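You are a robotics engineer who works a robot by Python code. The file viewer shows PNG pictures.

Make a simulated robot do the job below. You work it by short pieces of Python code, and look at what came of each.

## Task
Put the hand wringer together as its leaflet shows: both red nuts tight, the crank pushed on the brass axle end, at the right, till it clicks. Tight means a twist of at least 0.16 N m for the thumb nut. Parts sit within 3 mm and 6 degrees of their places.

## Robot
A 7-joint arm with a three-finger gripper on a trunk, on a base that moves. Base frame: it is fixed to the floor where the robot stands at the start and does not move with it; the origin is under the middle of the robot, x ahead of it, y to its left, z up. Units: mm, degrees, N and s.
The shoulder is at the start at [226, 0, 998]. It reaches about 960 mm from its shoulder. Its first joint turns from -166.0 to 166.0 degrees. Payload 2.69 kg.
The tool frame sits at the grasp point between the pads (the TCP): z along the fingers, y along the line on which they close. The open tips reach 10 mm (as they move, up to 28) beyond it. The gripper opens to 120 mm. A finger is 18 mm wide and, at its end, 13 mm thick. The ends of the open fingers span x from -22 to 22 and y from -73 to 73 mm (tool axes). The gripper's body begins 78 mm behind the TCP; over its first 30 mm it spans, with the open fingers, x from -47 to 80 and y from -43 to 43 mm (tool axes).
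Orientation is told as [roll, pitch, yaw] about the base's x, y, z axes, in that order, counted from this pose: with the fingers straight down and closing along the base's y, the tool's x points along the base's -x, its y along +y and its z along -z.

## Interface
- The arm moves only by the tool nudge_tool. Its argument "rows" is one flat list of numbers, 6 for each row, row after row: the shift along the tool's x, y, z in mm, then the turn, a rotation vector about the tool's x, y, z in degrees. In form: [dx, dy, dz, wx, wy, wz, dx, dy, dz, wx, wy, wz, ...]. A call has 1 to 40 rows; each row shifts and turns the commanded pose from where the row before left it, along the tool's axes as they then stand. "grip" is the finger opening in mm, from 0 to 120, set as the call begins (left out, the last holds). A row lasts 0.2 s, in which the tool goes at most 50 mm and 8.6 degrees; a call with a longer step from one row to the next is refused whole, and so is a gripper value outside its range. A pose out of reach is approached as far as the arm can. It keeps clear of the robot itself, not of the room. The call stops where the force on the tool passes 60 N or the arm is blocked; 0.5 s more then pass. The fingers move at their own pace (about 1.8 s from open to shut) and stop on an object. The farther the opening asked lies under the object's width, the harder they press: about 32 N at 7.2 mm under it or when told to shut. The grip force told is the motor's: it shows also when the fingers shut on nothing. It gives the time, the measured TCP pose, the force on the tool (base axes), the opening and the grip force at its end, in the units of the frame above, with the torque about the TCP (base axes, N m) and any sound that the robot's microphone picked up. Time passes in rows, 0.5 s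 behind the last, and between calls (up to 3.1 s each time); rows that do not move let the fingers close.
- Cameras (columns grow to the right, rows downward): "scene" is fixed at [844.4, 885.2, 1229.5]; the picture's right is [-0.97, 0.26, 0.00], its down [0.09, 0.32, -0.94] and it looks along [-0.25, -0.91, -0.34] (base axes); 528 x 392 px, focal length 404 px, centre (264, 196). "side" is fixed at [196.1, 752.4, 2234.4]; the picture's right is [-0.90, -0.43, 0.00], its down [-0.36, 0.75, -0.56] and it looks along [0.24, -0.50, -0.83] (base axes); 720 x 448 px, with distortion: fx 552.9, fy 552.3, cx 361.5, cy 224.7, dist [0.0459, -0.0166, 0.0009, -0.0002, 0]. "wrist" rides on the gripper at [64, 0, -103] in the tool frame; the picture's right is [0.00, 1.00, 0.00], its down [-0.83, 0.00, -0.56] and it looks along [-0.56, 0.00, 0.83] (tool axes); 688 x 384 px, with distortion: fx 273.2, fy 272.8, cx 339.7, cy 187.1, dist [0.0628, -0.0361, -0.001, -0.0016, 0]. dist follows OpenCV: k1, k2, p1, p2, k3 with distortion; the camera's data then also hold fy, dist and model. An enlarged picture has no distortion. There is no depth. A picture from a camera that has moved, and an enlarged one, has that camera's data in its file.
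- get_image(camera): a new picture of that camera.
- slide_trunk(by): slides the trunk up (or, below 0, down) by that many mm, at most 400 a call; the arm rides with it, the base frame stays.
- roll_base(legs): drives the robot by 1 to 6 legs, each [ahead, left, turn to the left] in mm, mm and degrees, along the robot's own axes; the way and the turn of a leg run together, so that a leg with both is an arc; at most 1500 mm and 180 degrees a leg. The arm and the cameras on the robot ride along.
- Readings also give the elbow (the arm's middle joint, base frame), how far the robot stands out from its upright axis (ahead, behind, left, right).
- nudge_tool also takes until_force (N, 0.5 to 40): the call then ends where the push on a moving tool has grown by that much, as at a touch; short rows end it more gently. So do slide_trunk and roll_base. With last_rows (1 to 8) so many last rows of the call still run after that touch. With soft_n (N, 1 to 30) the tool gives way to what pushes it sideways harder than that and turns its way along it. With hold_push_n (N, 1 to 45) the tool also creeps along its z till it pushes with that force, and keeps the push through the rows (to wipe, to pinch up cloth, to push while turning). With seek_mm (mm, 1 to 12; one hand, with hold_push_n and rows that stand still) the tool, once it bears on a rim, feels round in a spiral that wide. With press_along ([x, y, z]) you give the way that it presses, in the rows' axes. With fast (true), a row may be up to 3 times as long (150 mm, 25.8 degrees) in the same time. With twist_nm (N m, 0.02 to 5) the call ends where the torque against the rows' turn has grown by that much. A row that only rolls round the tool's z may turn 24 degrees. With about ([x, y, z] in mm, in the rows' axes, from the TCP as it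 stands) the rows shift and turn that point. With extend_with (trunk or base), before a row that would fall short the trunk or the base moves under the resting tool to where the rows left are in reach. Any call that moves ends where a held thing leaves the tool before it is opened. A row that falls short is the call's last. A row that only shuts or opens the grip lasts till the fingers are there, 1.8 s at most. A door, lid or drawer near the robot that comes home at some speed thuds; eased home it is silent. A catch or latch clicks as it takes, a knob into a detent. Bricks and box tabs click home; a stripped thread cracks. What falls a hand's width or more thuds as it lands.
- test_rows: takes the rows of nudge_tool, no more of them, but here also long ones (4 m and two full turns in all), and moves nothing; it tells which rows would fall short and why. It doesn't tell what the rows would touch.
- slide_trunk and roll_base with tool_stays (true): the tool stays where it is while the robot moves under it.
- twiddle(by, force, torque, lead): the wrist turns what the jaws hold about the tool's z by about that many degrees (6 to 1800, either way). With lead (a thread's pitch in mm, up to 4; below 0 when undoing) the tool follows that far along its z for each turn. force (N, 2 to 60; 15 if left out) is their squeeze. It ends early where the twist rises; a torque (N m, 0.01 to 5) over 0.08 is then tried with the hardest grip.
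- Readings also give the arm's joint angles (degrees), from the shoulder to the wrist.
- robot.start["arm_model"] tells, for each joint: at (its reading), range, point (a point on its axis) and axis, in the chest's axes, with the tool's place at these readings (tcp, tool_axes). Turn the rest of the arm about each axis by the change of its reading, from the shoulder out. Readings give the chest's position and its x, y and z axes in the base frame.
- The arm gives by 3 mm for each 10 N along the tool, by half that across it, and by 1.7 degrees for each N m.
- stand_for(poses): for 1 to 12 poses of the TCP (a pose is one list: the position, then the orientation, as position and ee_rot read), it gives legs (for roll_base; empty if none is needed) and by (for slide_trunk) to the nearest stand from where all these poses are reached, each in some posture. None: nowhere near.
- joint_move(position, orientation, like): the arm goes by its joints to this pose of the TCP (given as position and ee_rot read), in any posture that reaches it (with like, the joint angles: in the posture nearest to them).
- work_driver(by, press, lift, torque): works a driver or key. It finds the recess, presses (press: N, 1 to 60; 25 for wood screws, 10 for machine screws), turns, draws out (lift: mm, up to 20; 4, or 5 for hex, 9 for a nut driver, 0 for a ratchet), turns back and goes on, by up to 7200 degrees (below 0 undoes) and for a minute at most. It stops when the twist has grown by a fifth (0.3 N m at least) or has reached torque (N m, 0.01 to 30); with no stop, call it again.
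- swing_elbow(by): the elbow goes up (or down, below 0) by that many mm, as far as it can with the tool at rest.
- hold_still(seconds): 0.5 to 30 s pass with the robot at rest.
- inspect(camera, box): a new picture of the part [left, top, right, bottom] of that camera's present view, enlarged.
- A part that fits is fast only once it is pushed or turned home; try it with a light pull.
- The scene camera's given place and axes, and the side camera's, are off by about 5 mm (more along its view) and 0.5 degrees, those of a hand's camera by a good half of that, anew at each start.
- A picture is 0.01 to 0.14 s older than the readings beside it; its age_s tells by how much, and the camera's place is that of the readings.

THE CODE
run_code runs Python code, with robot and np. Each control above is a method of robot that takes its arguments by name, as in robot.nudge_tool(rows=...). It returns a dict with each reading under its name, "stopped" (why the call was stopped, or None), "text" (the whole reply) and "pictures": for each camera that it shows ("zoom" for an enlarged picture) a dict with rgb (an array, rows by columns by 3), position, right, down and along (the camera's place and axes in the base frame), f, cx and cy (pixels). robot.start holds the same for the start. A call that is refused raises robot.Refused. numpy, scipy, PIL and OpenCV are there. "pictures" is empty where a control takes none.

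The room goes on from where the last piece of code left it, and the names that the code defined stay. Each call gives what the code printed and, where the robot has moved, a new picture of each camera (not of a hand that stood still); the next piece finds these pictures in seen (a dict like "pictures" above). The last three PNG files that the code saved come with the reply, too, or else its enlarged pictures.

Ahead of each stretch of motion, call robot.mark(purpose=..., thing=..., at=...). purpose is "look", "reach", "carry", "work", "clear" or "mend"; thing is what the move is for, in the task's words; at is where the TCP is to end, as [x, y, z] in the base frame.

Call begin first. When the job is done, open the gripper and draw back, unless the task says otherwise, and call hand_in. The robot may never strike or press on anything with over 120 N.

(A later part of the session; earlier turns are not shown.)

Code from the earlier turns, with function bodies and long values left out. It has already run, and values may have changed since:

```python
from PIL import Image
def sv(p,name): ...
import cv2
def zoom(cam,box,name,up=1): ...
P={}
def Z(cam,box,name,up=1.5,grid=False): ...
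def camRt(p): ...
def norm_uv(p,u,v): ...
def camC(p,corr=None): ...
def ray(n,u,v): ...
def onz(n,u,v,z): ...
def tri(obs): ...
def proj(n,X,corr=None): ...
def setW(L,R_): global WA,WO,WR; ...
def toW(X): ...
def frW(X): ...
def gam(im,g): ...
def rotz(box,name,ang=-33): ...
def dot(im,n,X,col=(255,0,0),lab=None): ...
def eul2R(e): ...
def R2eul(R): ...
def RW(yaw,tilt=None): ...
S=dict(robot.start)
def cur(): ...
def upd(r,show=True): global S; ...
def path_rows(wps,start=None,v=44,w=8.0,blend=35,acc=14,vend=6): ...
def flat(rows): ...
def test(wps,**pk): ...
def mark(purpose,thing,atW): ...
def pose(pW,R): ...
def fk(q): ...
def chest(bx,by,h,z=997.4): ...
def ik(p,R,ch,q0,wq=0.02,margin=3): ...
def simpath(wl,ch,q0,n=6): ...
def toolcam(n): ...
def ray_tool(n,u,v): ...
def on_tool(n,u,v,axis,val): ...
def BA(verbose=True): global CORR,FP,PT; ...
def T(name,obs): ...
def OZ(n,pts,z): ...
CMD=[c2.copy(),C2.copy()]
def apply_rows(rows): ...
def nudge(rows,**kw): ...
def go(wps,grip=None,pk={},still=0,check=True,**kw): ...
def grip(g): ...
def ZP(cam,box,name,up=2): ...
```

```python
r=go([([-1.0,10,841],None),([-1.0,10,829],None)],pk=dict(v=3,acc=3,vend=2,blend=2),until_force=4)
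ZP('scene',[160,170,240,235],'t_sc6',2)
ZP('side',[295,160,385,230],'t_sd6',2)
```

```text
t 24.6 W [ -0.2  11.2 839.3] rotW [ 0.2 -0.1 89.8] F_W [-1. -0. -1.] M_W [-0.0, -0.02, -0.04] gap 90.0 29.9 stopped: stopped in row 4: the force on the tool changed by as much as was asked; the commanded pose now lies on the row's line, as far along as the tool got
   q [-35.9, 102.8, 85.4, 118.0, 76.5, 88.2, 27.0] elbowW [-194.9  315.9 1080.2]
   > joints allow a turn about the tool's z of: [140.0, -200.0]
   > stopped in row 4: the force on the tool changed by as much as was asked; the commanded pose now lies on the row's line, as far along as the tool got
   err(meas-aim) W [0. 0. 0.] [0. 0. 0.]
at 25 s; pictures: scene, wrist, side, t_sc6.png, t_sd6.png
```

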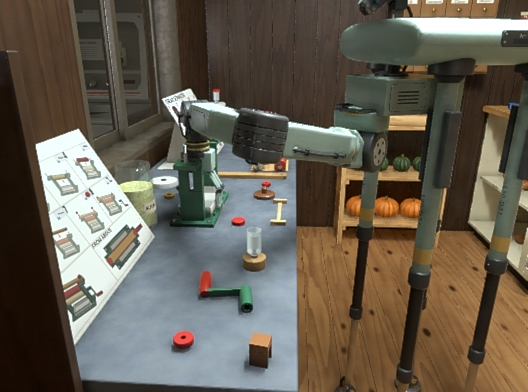

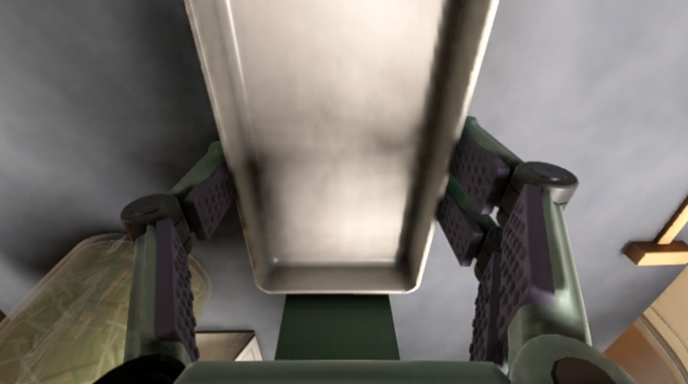

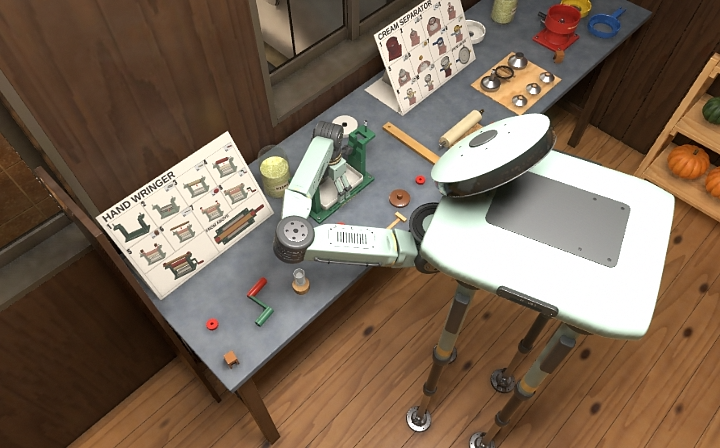

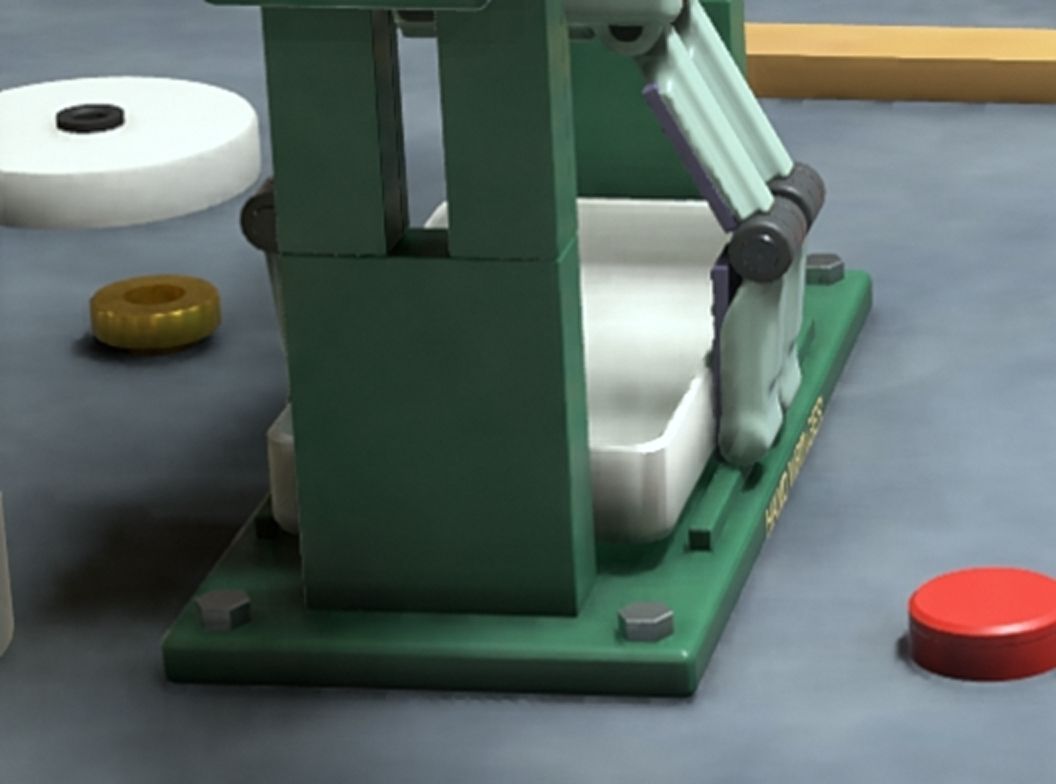

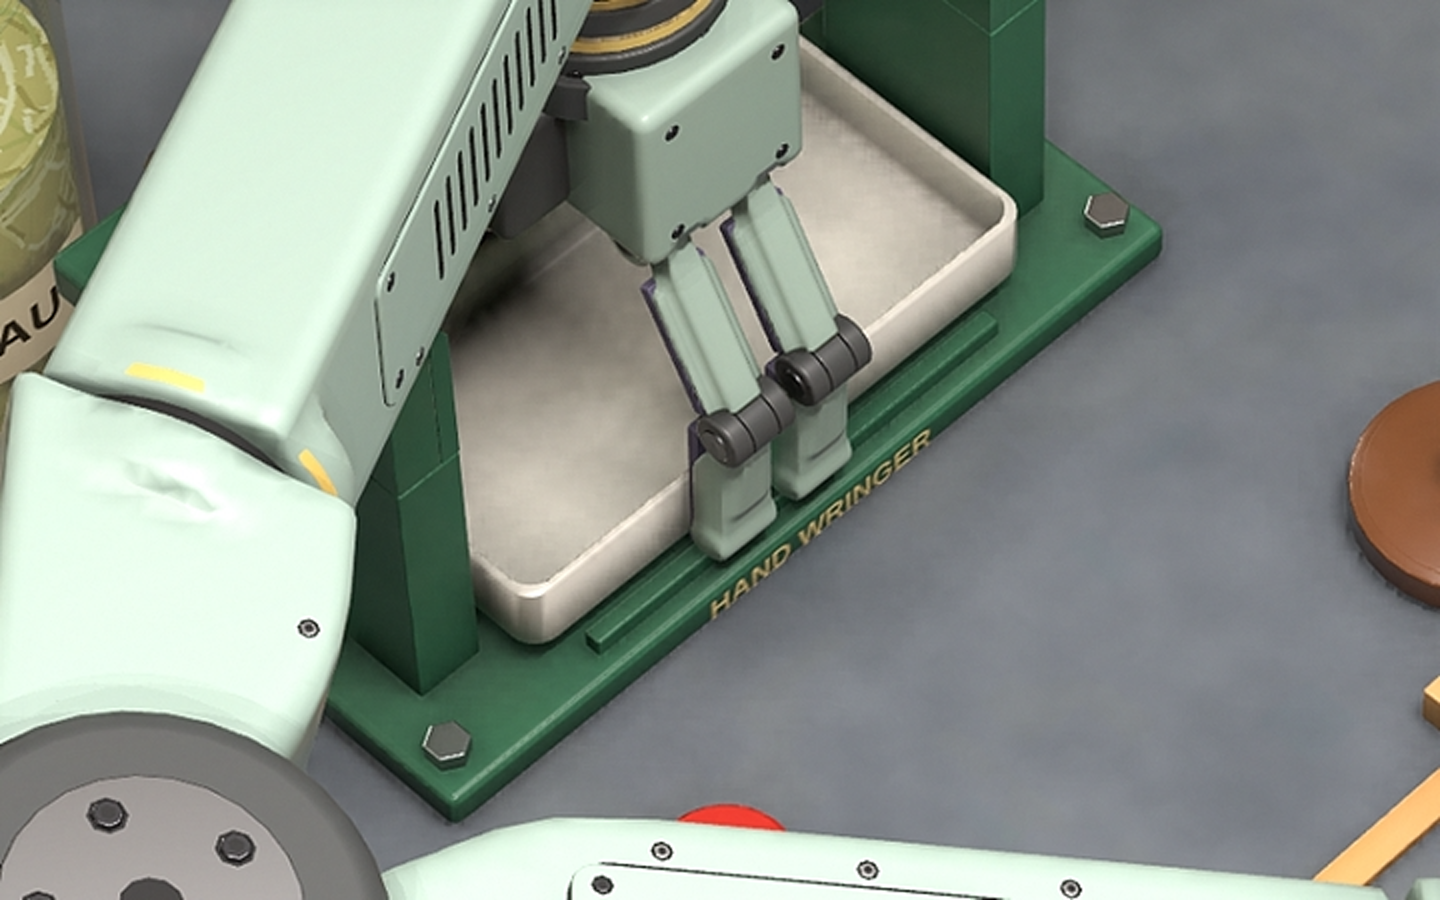

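```python
ZP('wrist',[220,240,460,370],'t_w7',2)
T('FL',[('t_sd6',531,589),('t_sc6',651,446)])
OZ('t_sd6',[(531,589),(1012,208),(547,583),(690,470),(870,327),(1005,219)],842.8)
T('rail outer top',[('t_sd6',596,642),('t_sc6',712,531)])
T('rail inner top',[('t_sd6',585,634),('t_sc6',690,530)])
T('rail outer foot',[('t_sd6',597,654),('t_sc6',712,550)])
im=gam(P['t_sc6']['rgb'][380:600,200:420],0.5); im2=gam(P['t_sc6']['rgb'][380:600,570:790],0.5)
Image.fromarray(cv2.resize(np.hstack([im,im2]),None,fx=3,fy=3,interpolation=cv2.INTER_CUBIC)).save('a.png')
Rc,tc=chest(*S['robot x, y, heading'],z=S['chest position'][2]); a,B,pts=fk(S['joint angles']); print([toW(Rc@x+tc) for x in pts],toW(Rc@a+tc))
ZP('scene',[160,90,260,190],'arm_sc',2)
```

```text
FL W [-41.5  80.7 842.6] [0.1, 0.1]
[[-41.4, 80.8], [-42.1, -85.0], [-42.9, 76.8], [-43.1, 28.8], [-43.3, -33.3], [-43.3, -81.3]]
rail outer top W [-51.5  69.6 818.5] [0.6, 0.6]
rail inner top W [-47.1  69.6 818.3] [0.0, 0.0]
rail outer foot W [-51.5  69.8 813.9] [0.4, 0.4]
[array([-418.5,   49.7, 1097.3]), array([-418.5,   49.7,  997.3]), array([-358.1,  135.9, 1021.2]), array([-188.5,  316.4, 1079.8]), array([-106. ,  228.6, 1084. ]), array([   3.8,    9.9, 1075.4]), array([   3.6,   10.2, 1005.4])] [  3.3  10.6 840. ]
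at 25 s; pictures: t_w7.png, a.png, arm_sc.png
```

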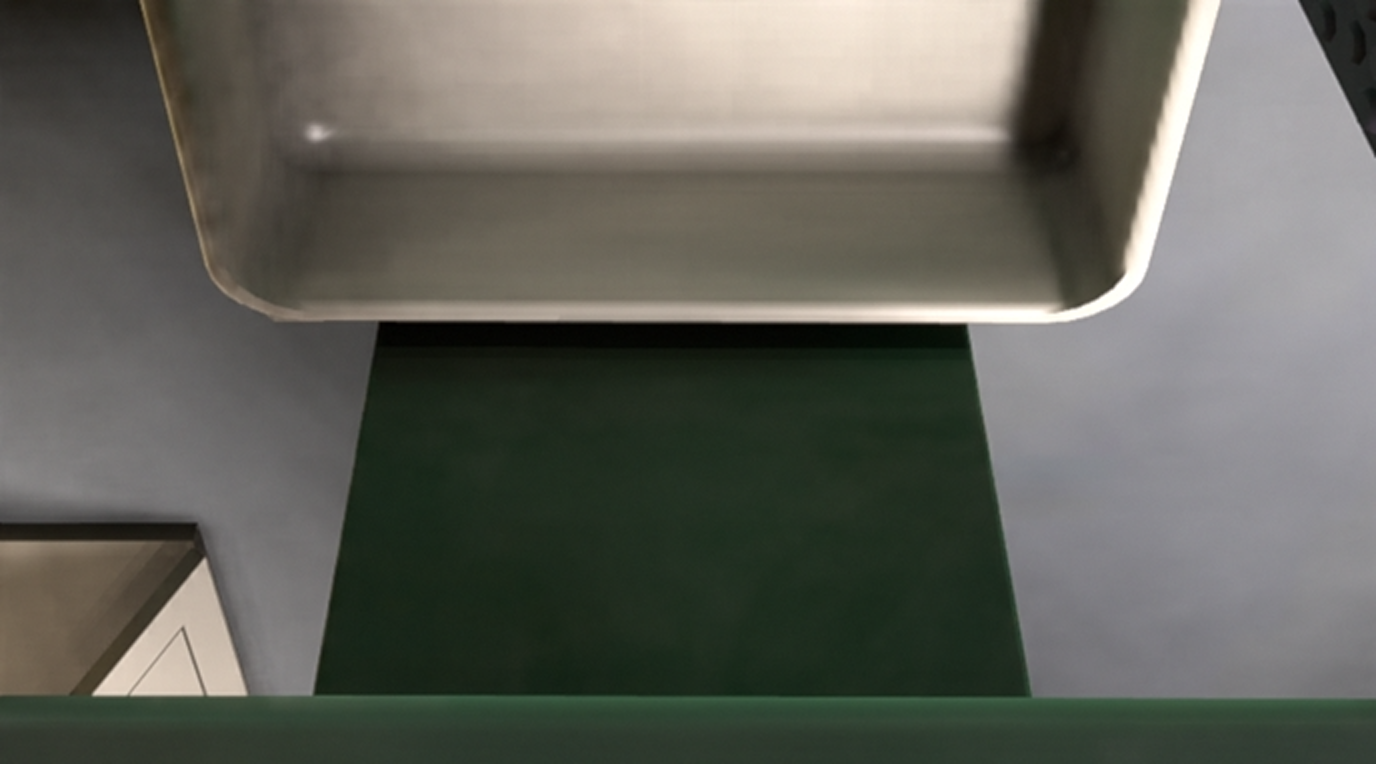

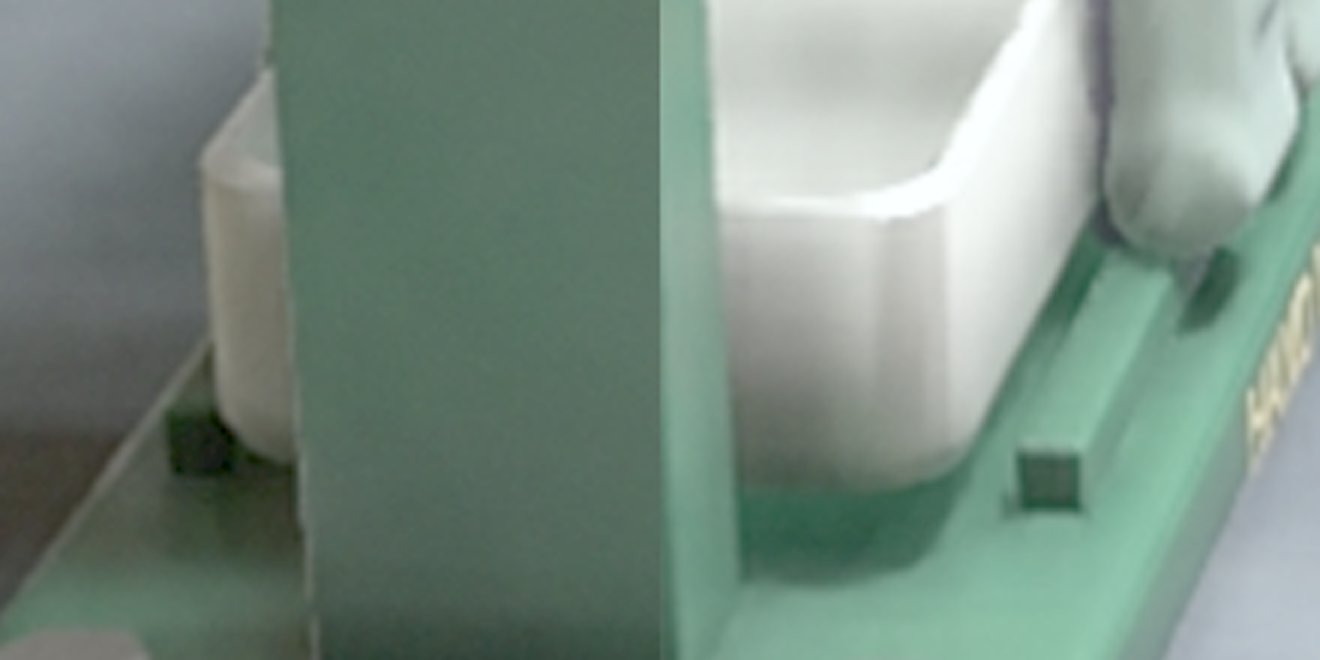

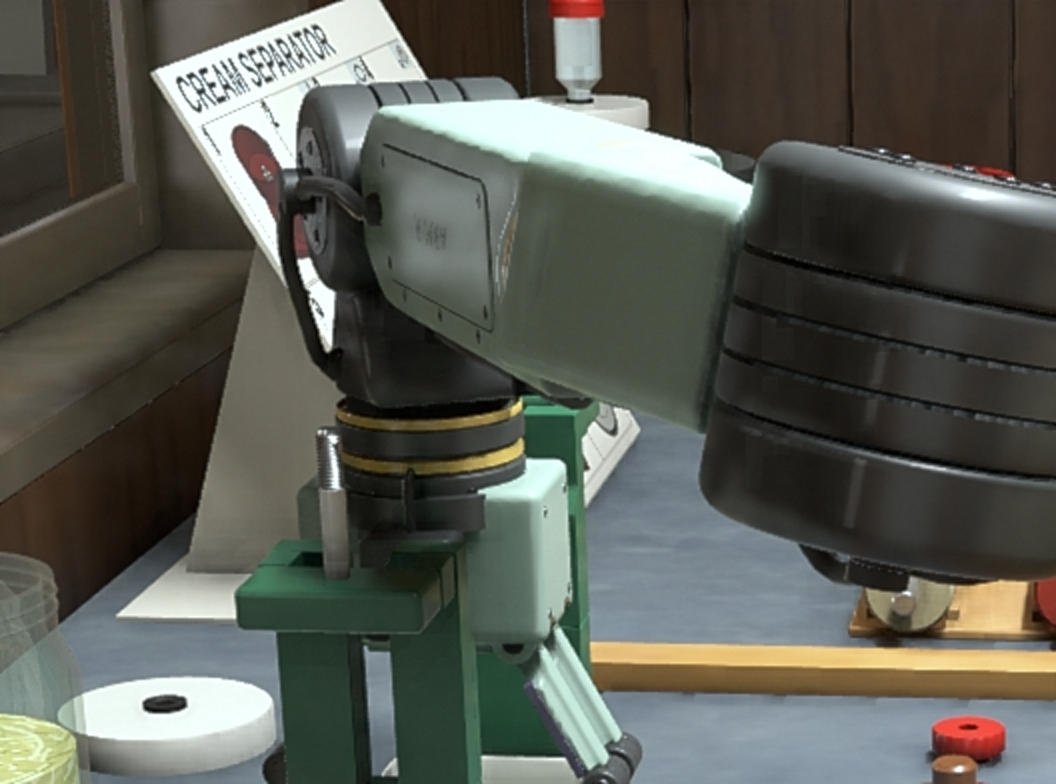

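```python
def onX(n,u,v,X,axis=0):
    t,d=ray(n,u,v); t=toW(t); d=d@WR; return t+d*(X-t[axis])/d[axis]
print('tip',onX('t_sc6',740,467,32,1),onX('t_sc6',718,458,33,1),'tray bottom',onX('t_sc6',630,543,85.5,1))
CMD[0]=frW([-1.0,10,839.3]); CMD[1]=RW(89.9)
r=go([([-1.8,10.5,838.5],None),([-1.8,10.5,830],None)],pk=dict(v=1.5,acc=1.5,vend=1.5,blend=1),until_force=6)
```

```text
tip [-51.6  32.  818.8] [-46.8  33.  821.2] tray bottom [-36.9  85.5 821.4]
t 26.0 W [ -1.9  11.8 839.1] rotW [ 0.  -0.2 89.9] F_W [-0.4 -0.7  0.7] M_W [-0.02, -0.1, 0.0] gap 90.0 30.3 stopped: stopped in row 4: the force on the tool changed by as much as was asked; the commanded pose now lies on the row's line, as far along as the tool got
   q [-36.2, 102.8, 85.4, 118.3, 76.7, 88.0, 27.0] elbowW [-194.3  317.2 1080.6]
   > joints allow a turn about the tool's z of: [140.0, -200.0]
   > stopped in row 4: the force on the tool changed by as much as was asked; the commanded pose now lies on the row's line, as far along as the tool got
   err(meas-aim) W [0. 0. 0.] [0. 0. 0.]
at 26 s; pictures: scene, wrist, side
```

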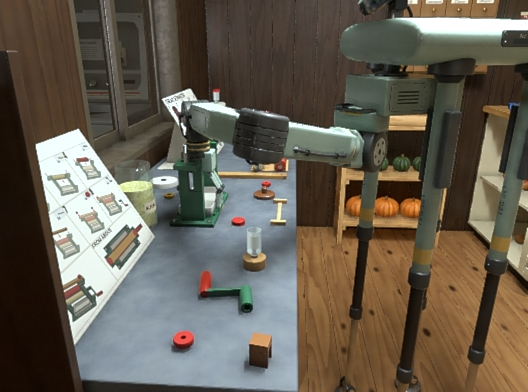

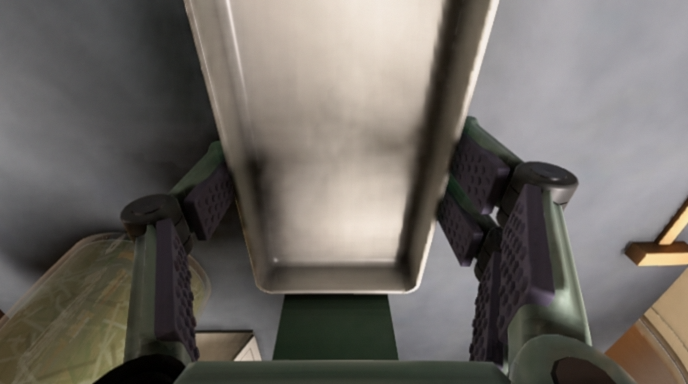

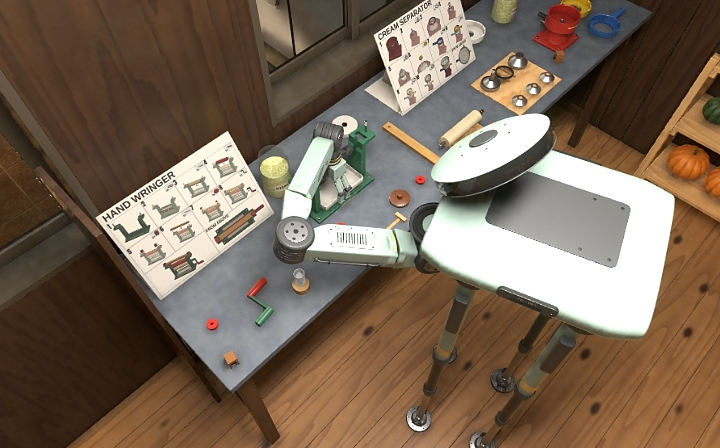

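```python
ZP('scene',[160,170,240,235],'t_sc6',2)
ZP('side',[295,160,385,230],'t_sd6',2)
ZP('wrist',[220,240,460,370],'t_w7',2)
```

```text
at 26 s; pictures: t_sc6.png, t_sd6.png, t_w7.png
```

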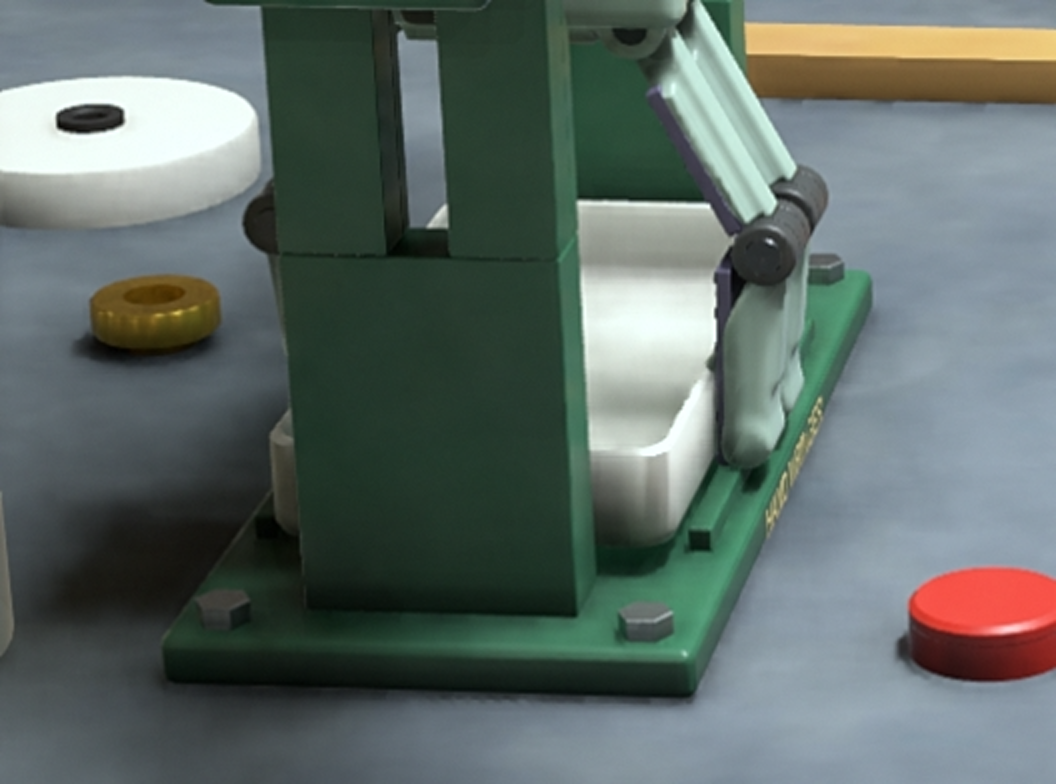

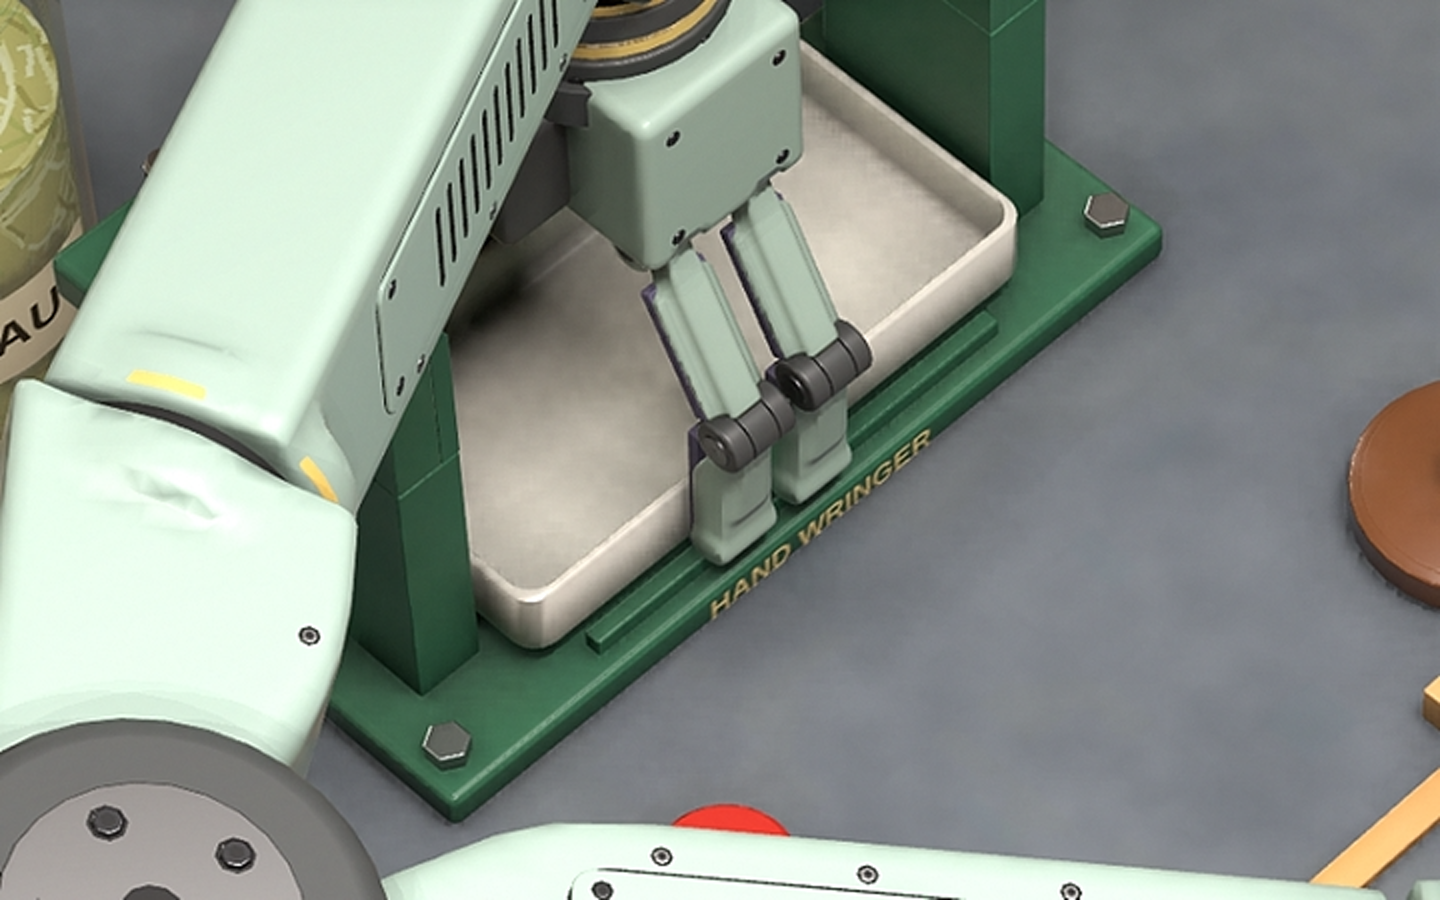

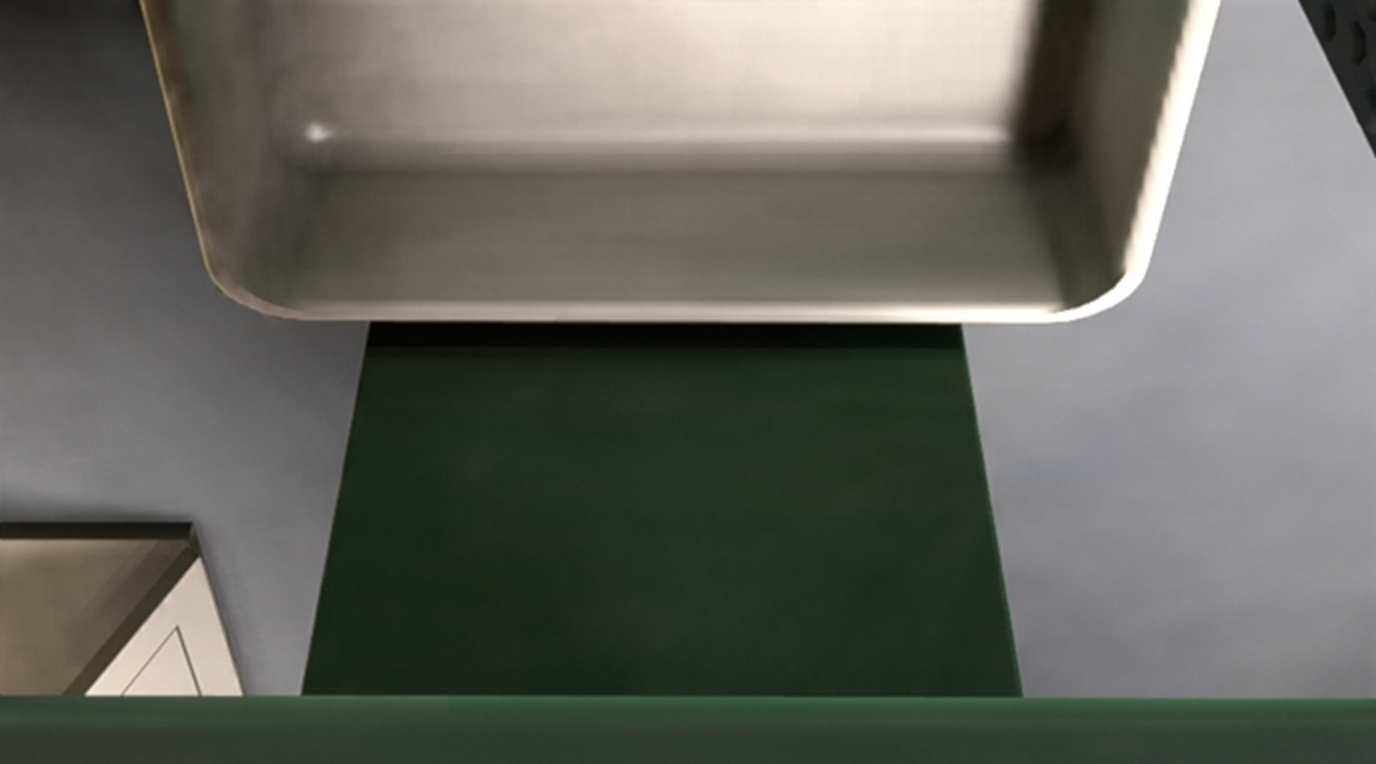

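```python
ce=T('cream axle end',[('r_side2',400,657),('r_sc',304,613)])
cf=T('cream face',[('r_side2',463,606),('r_sc',315,590)])
re_=T('red axle end',[('r_sc',594,618),('r_w',596,268)])
rf=T('red face',[('r_sc',599,595),('r_w',521,248)])
print('cream far',OZ('r_side2',[(948,197),(924,217)],ce[2]), 'red far',OZ('r_side',[(592,175)],re_[2]))
def circ(c,ax,r,n=48):
    ax=np.array(ax,float); ax/=np.linalg.norm(ax); a=np.cross(ax,[0,0,1.]) if abs(ax[2])<.9 else np.array([1.,0,0]); a/=np.linalg.norm(a); b=np.cross(ax,a)
    t=np.linspace(0,2*np.pi,n); return np.array(c)+r*(np.cos(t)[:,None]*a+np.sin(t)[:,None]*b)
def over(n,polys,name,crop=None,up=1):
    im=P[n]['rgb'].copy()
    if crop: im=im[crop[1]:crop[3],crop[0]:crop[2]]
    im=cv2.resize(im,None,fx=up,fy=up,interpolation=cv2.INTER_CUBIC)
    for pl in polys:
        uv=proj(n,frW(np.array(pl,float)))
        if crop: uv=uv-crop[:2]
        uv=(uv+.5)*up-.5
        cv2.polylines(im,[np.round(uv*16).astype(np.int32)],False,(0,255,255),1,cv2.LINE_AA,4)
    Image.fromarray(im).save(name)
def roller(c,yaw=0,r=23,h=88,brass=False):
    ax=np.array([-np.sin(np.radians(yaw)),np.cos(np.radians(yaw)),0]); c=np.array(c,float)
    o=[circ(c+s*h*ax,ax,r) for s in(1,-1)]+[circ(c+s*113*ax,ax,6) for s in(1,-1)]
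    if brass: o.append(circ(c-124*ax,ax,6))
    return o
pl=roller([ce[0],ce[1]-113,ce[2]],brass=True)+roller([re_[0],re_[1]-113,re_[2]])
over('r_side2',pl,'a.png'); over('r_sc',pl,'b.png'); over('r_w',pl,'c.png')
```

```text
cream axle end W [-129.7 -369.1  828.8] [0.2, 0.2]
cream face W [-130.4 -394.5  828.7] [0.1, 0.1]
red axle end W [-211.3 -368.2  829.4] [0.1, 0.1]
red face W [-211.4 -393.3  829.7] [0.8, 0.8]
[[-129.3, -605.6], [-129.3, -594.8]]
[[-211.9, -597.8]]
cream far [[-129.3 -605.6  828.8]
 [-129.3 -594.8  828.8]] red far [[-211.9 -597.8  829.4]]
at 26 s; pictures: a.png, b.png, c.png
```

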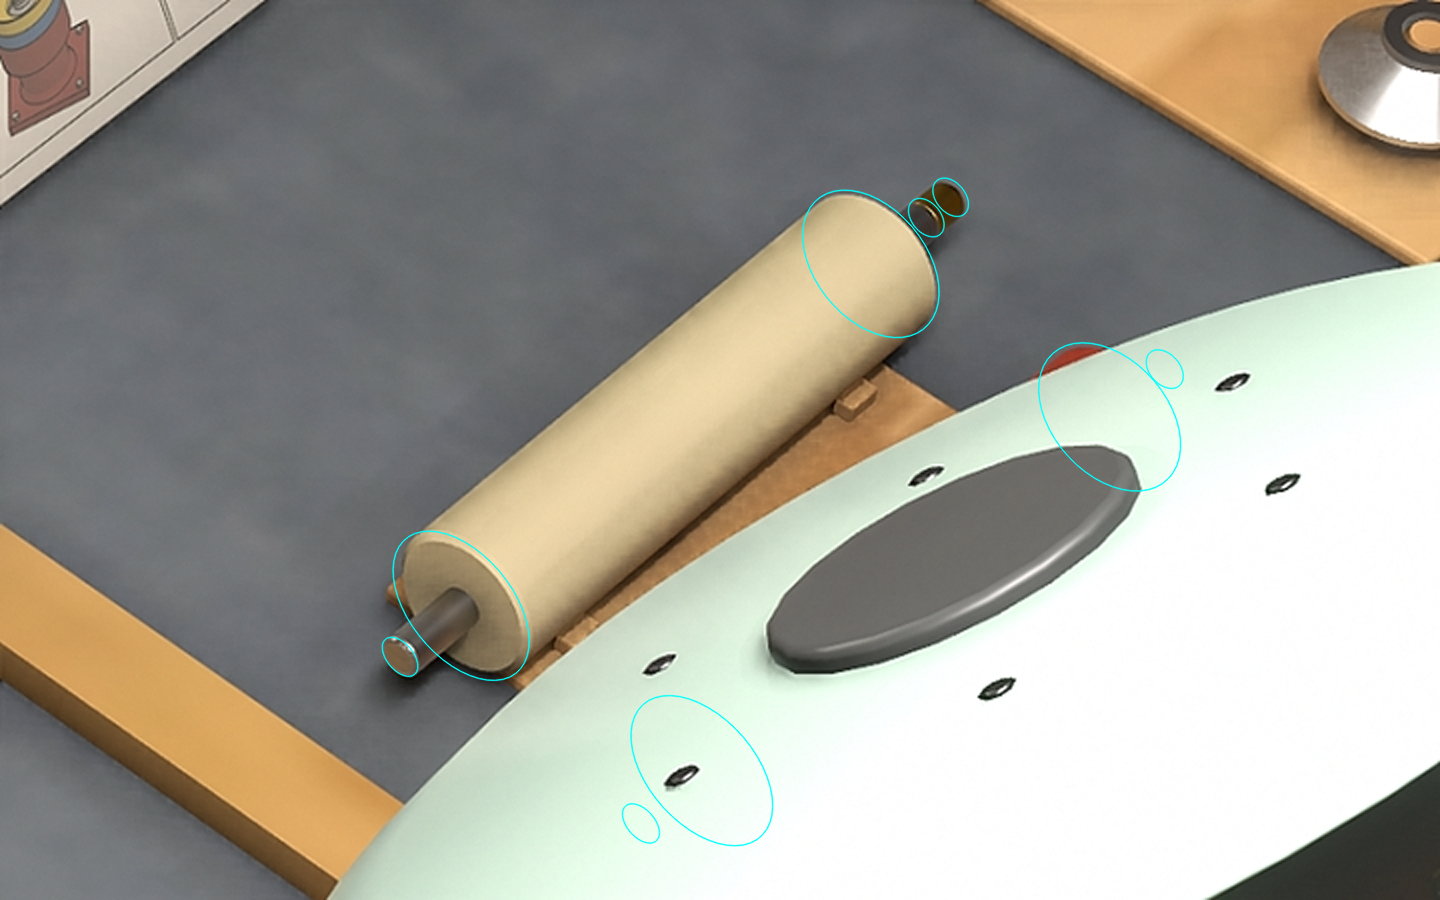

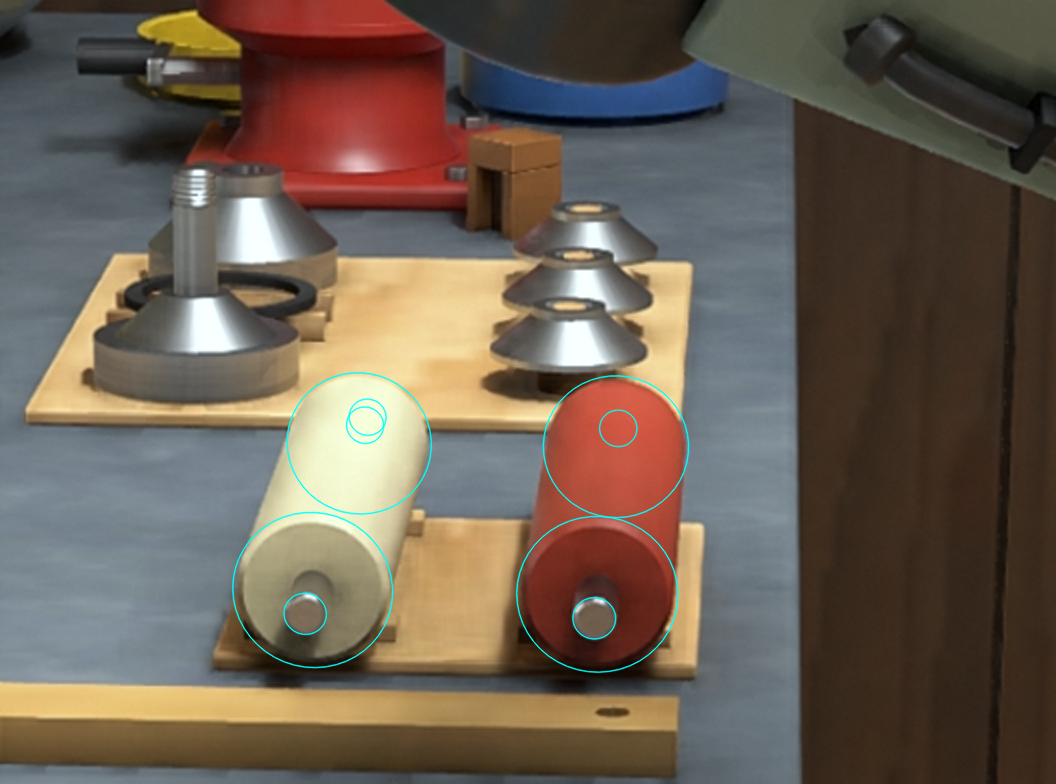

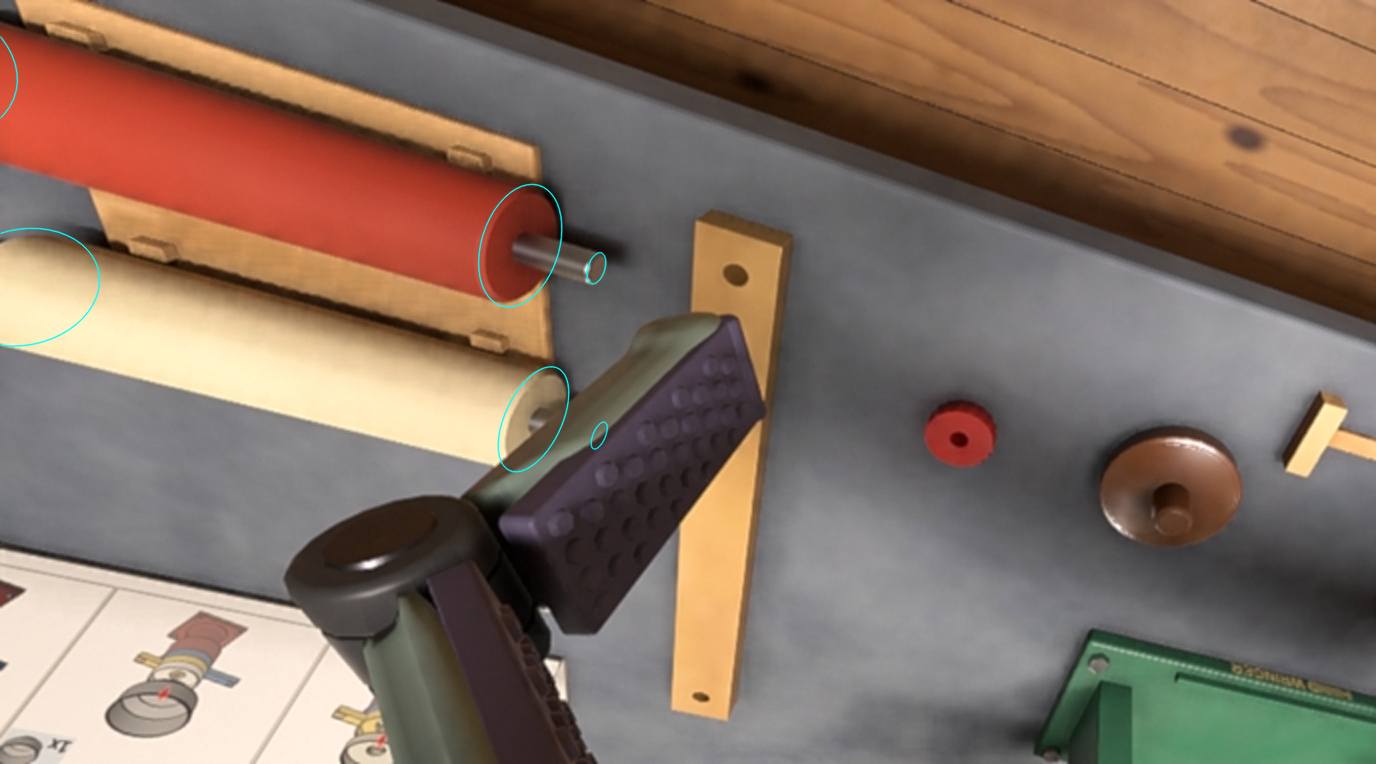

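```python
mark('clear','tray',[-2,11,880])
r=grip(103)
mark('reach','cream roller',[-129.7,-482.3,841])
CMD[0]=frW([-1.8,10.5,838.8]); CMD[1]=RW(89.9)
r=go([([-2,11,900],RW(90)),([-128,0,965],None),([-130,-380,965],None),([-130,-482.3,925],None)],pk=dict(v=42,blend=40,acc=10,vend=4))
ZP('wrist',[160,0,540,320],'r_w2',2)
ZP('scene',[160,170,240,235],'t_sc7',2)
ZP('side',[295,160,385,230],'t_sd7',2)
```

```text
t 26.5 W [ -1.5  12.4 839.4] rotW [ 0.  -0.2 89.9] F_W [ 0.2 -1.1 -0.4] M_W [-0.01, -0.01, -0.02] gap 102.8 0.1 stopped: None
   q [-36.4, 102.8, 85.4, 118.4, 76.7, 88.0, 27.1] elbowW [-194.7  313.3 1080.6]
   > mean force: [-0.04, -0.02, 0.08]
   > joints allow a turn about the tool's z of: [140.0, -200.0]
   err(meas-aim) W [0.4 0.7 0.3] [0. 0. 0.]
t 31.0 W [-129.6 -481.8  922.9] rotW [ 0.  -0.3 89.9] F_W [ 0.6 -0.2 -0.8] M_W [-0.0, -0.02, 0.03] gap 102.8 0.0 stopped: None
   q [43.5, 109.4, 91.4, 71.0, 71.2, 95.2, -5.7] elbowW [-125.5 -123.2 1115. ]
   > joints allow a turn about the tool's z of: [180.0, -170.0]
   err(meas-aim) W [ 0.3  0.5 -2.1] [ 0.3 -0.  -0.1]
at 31 s; pictures: scene, wrist, side, r_w2.png, t_sc7.png, t_sd7.png
```

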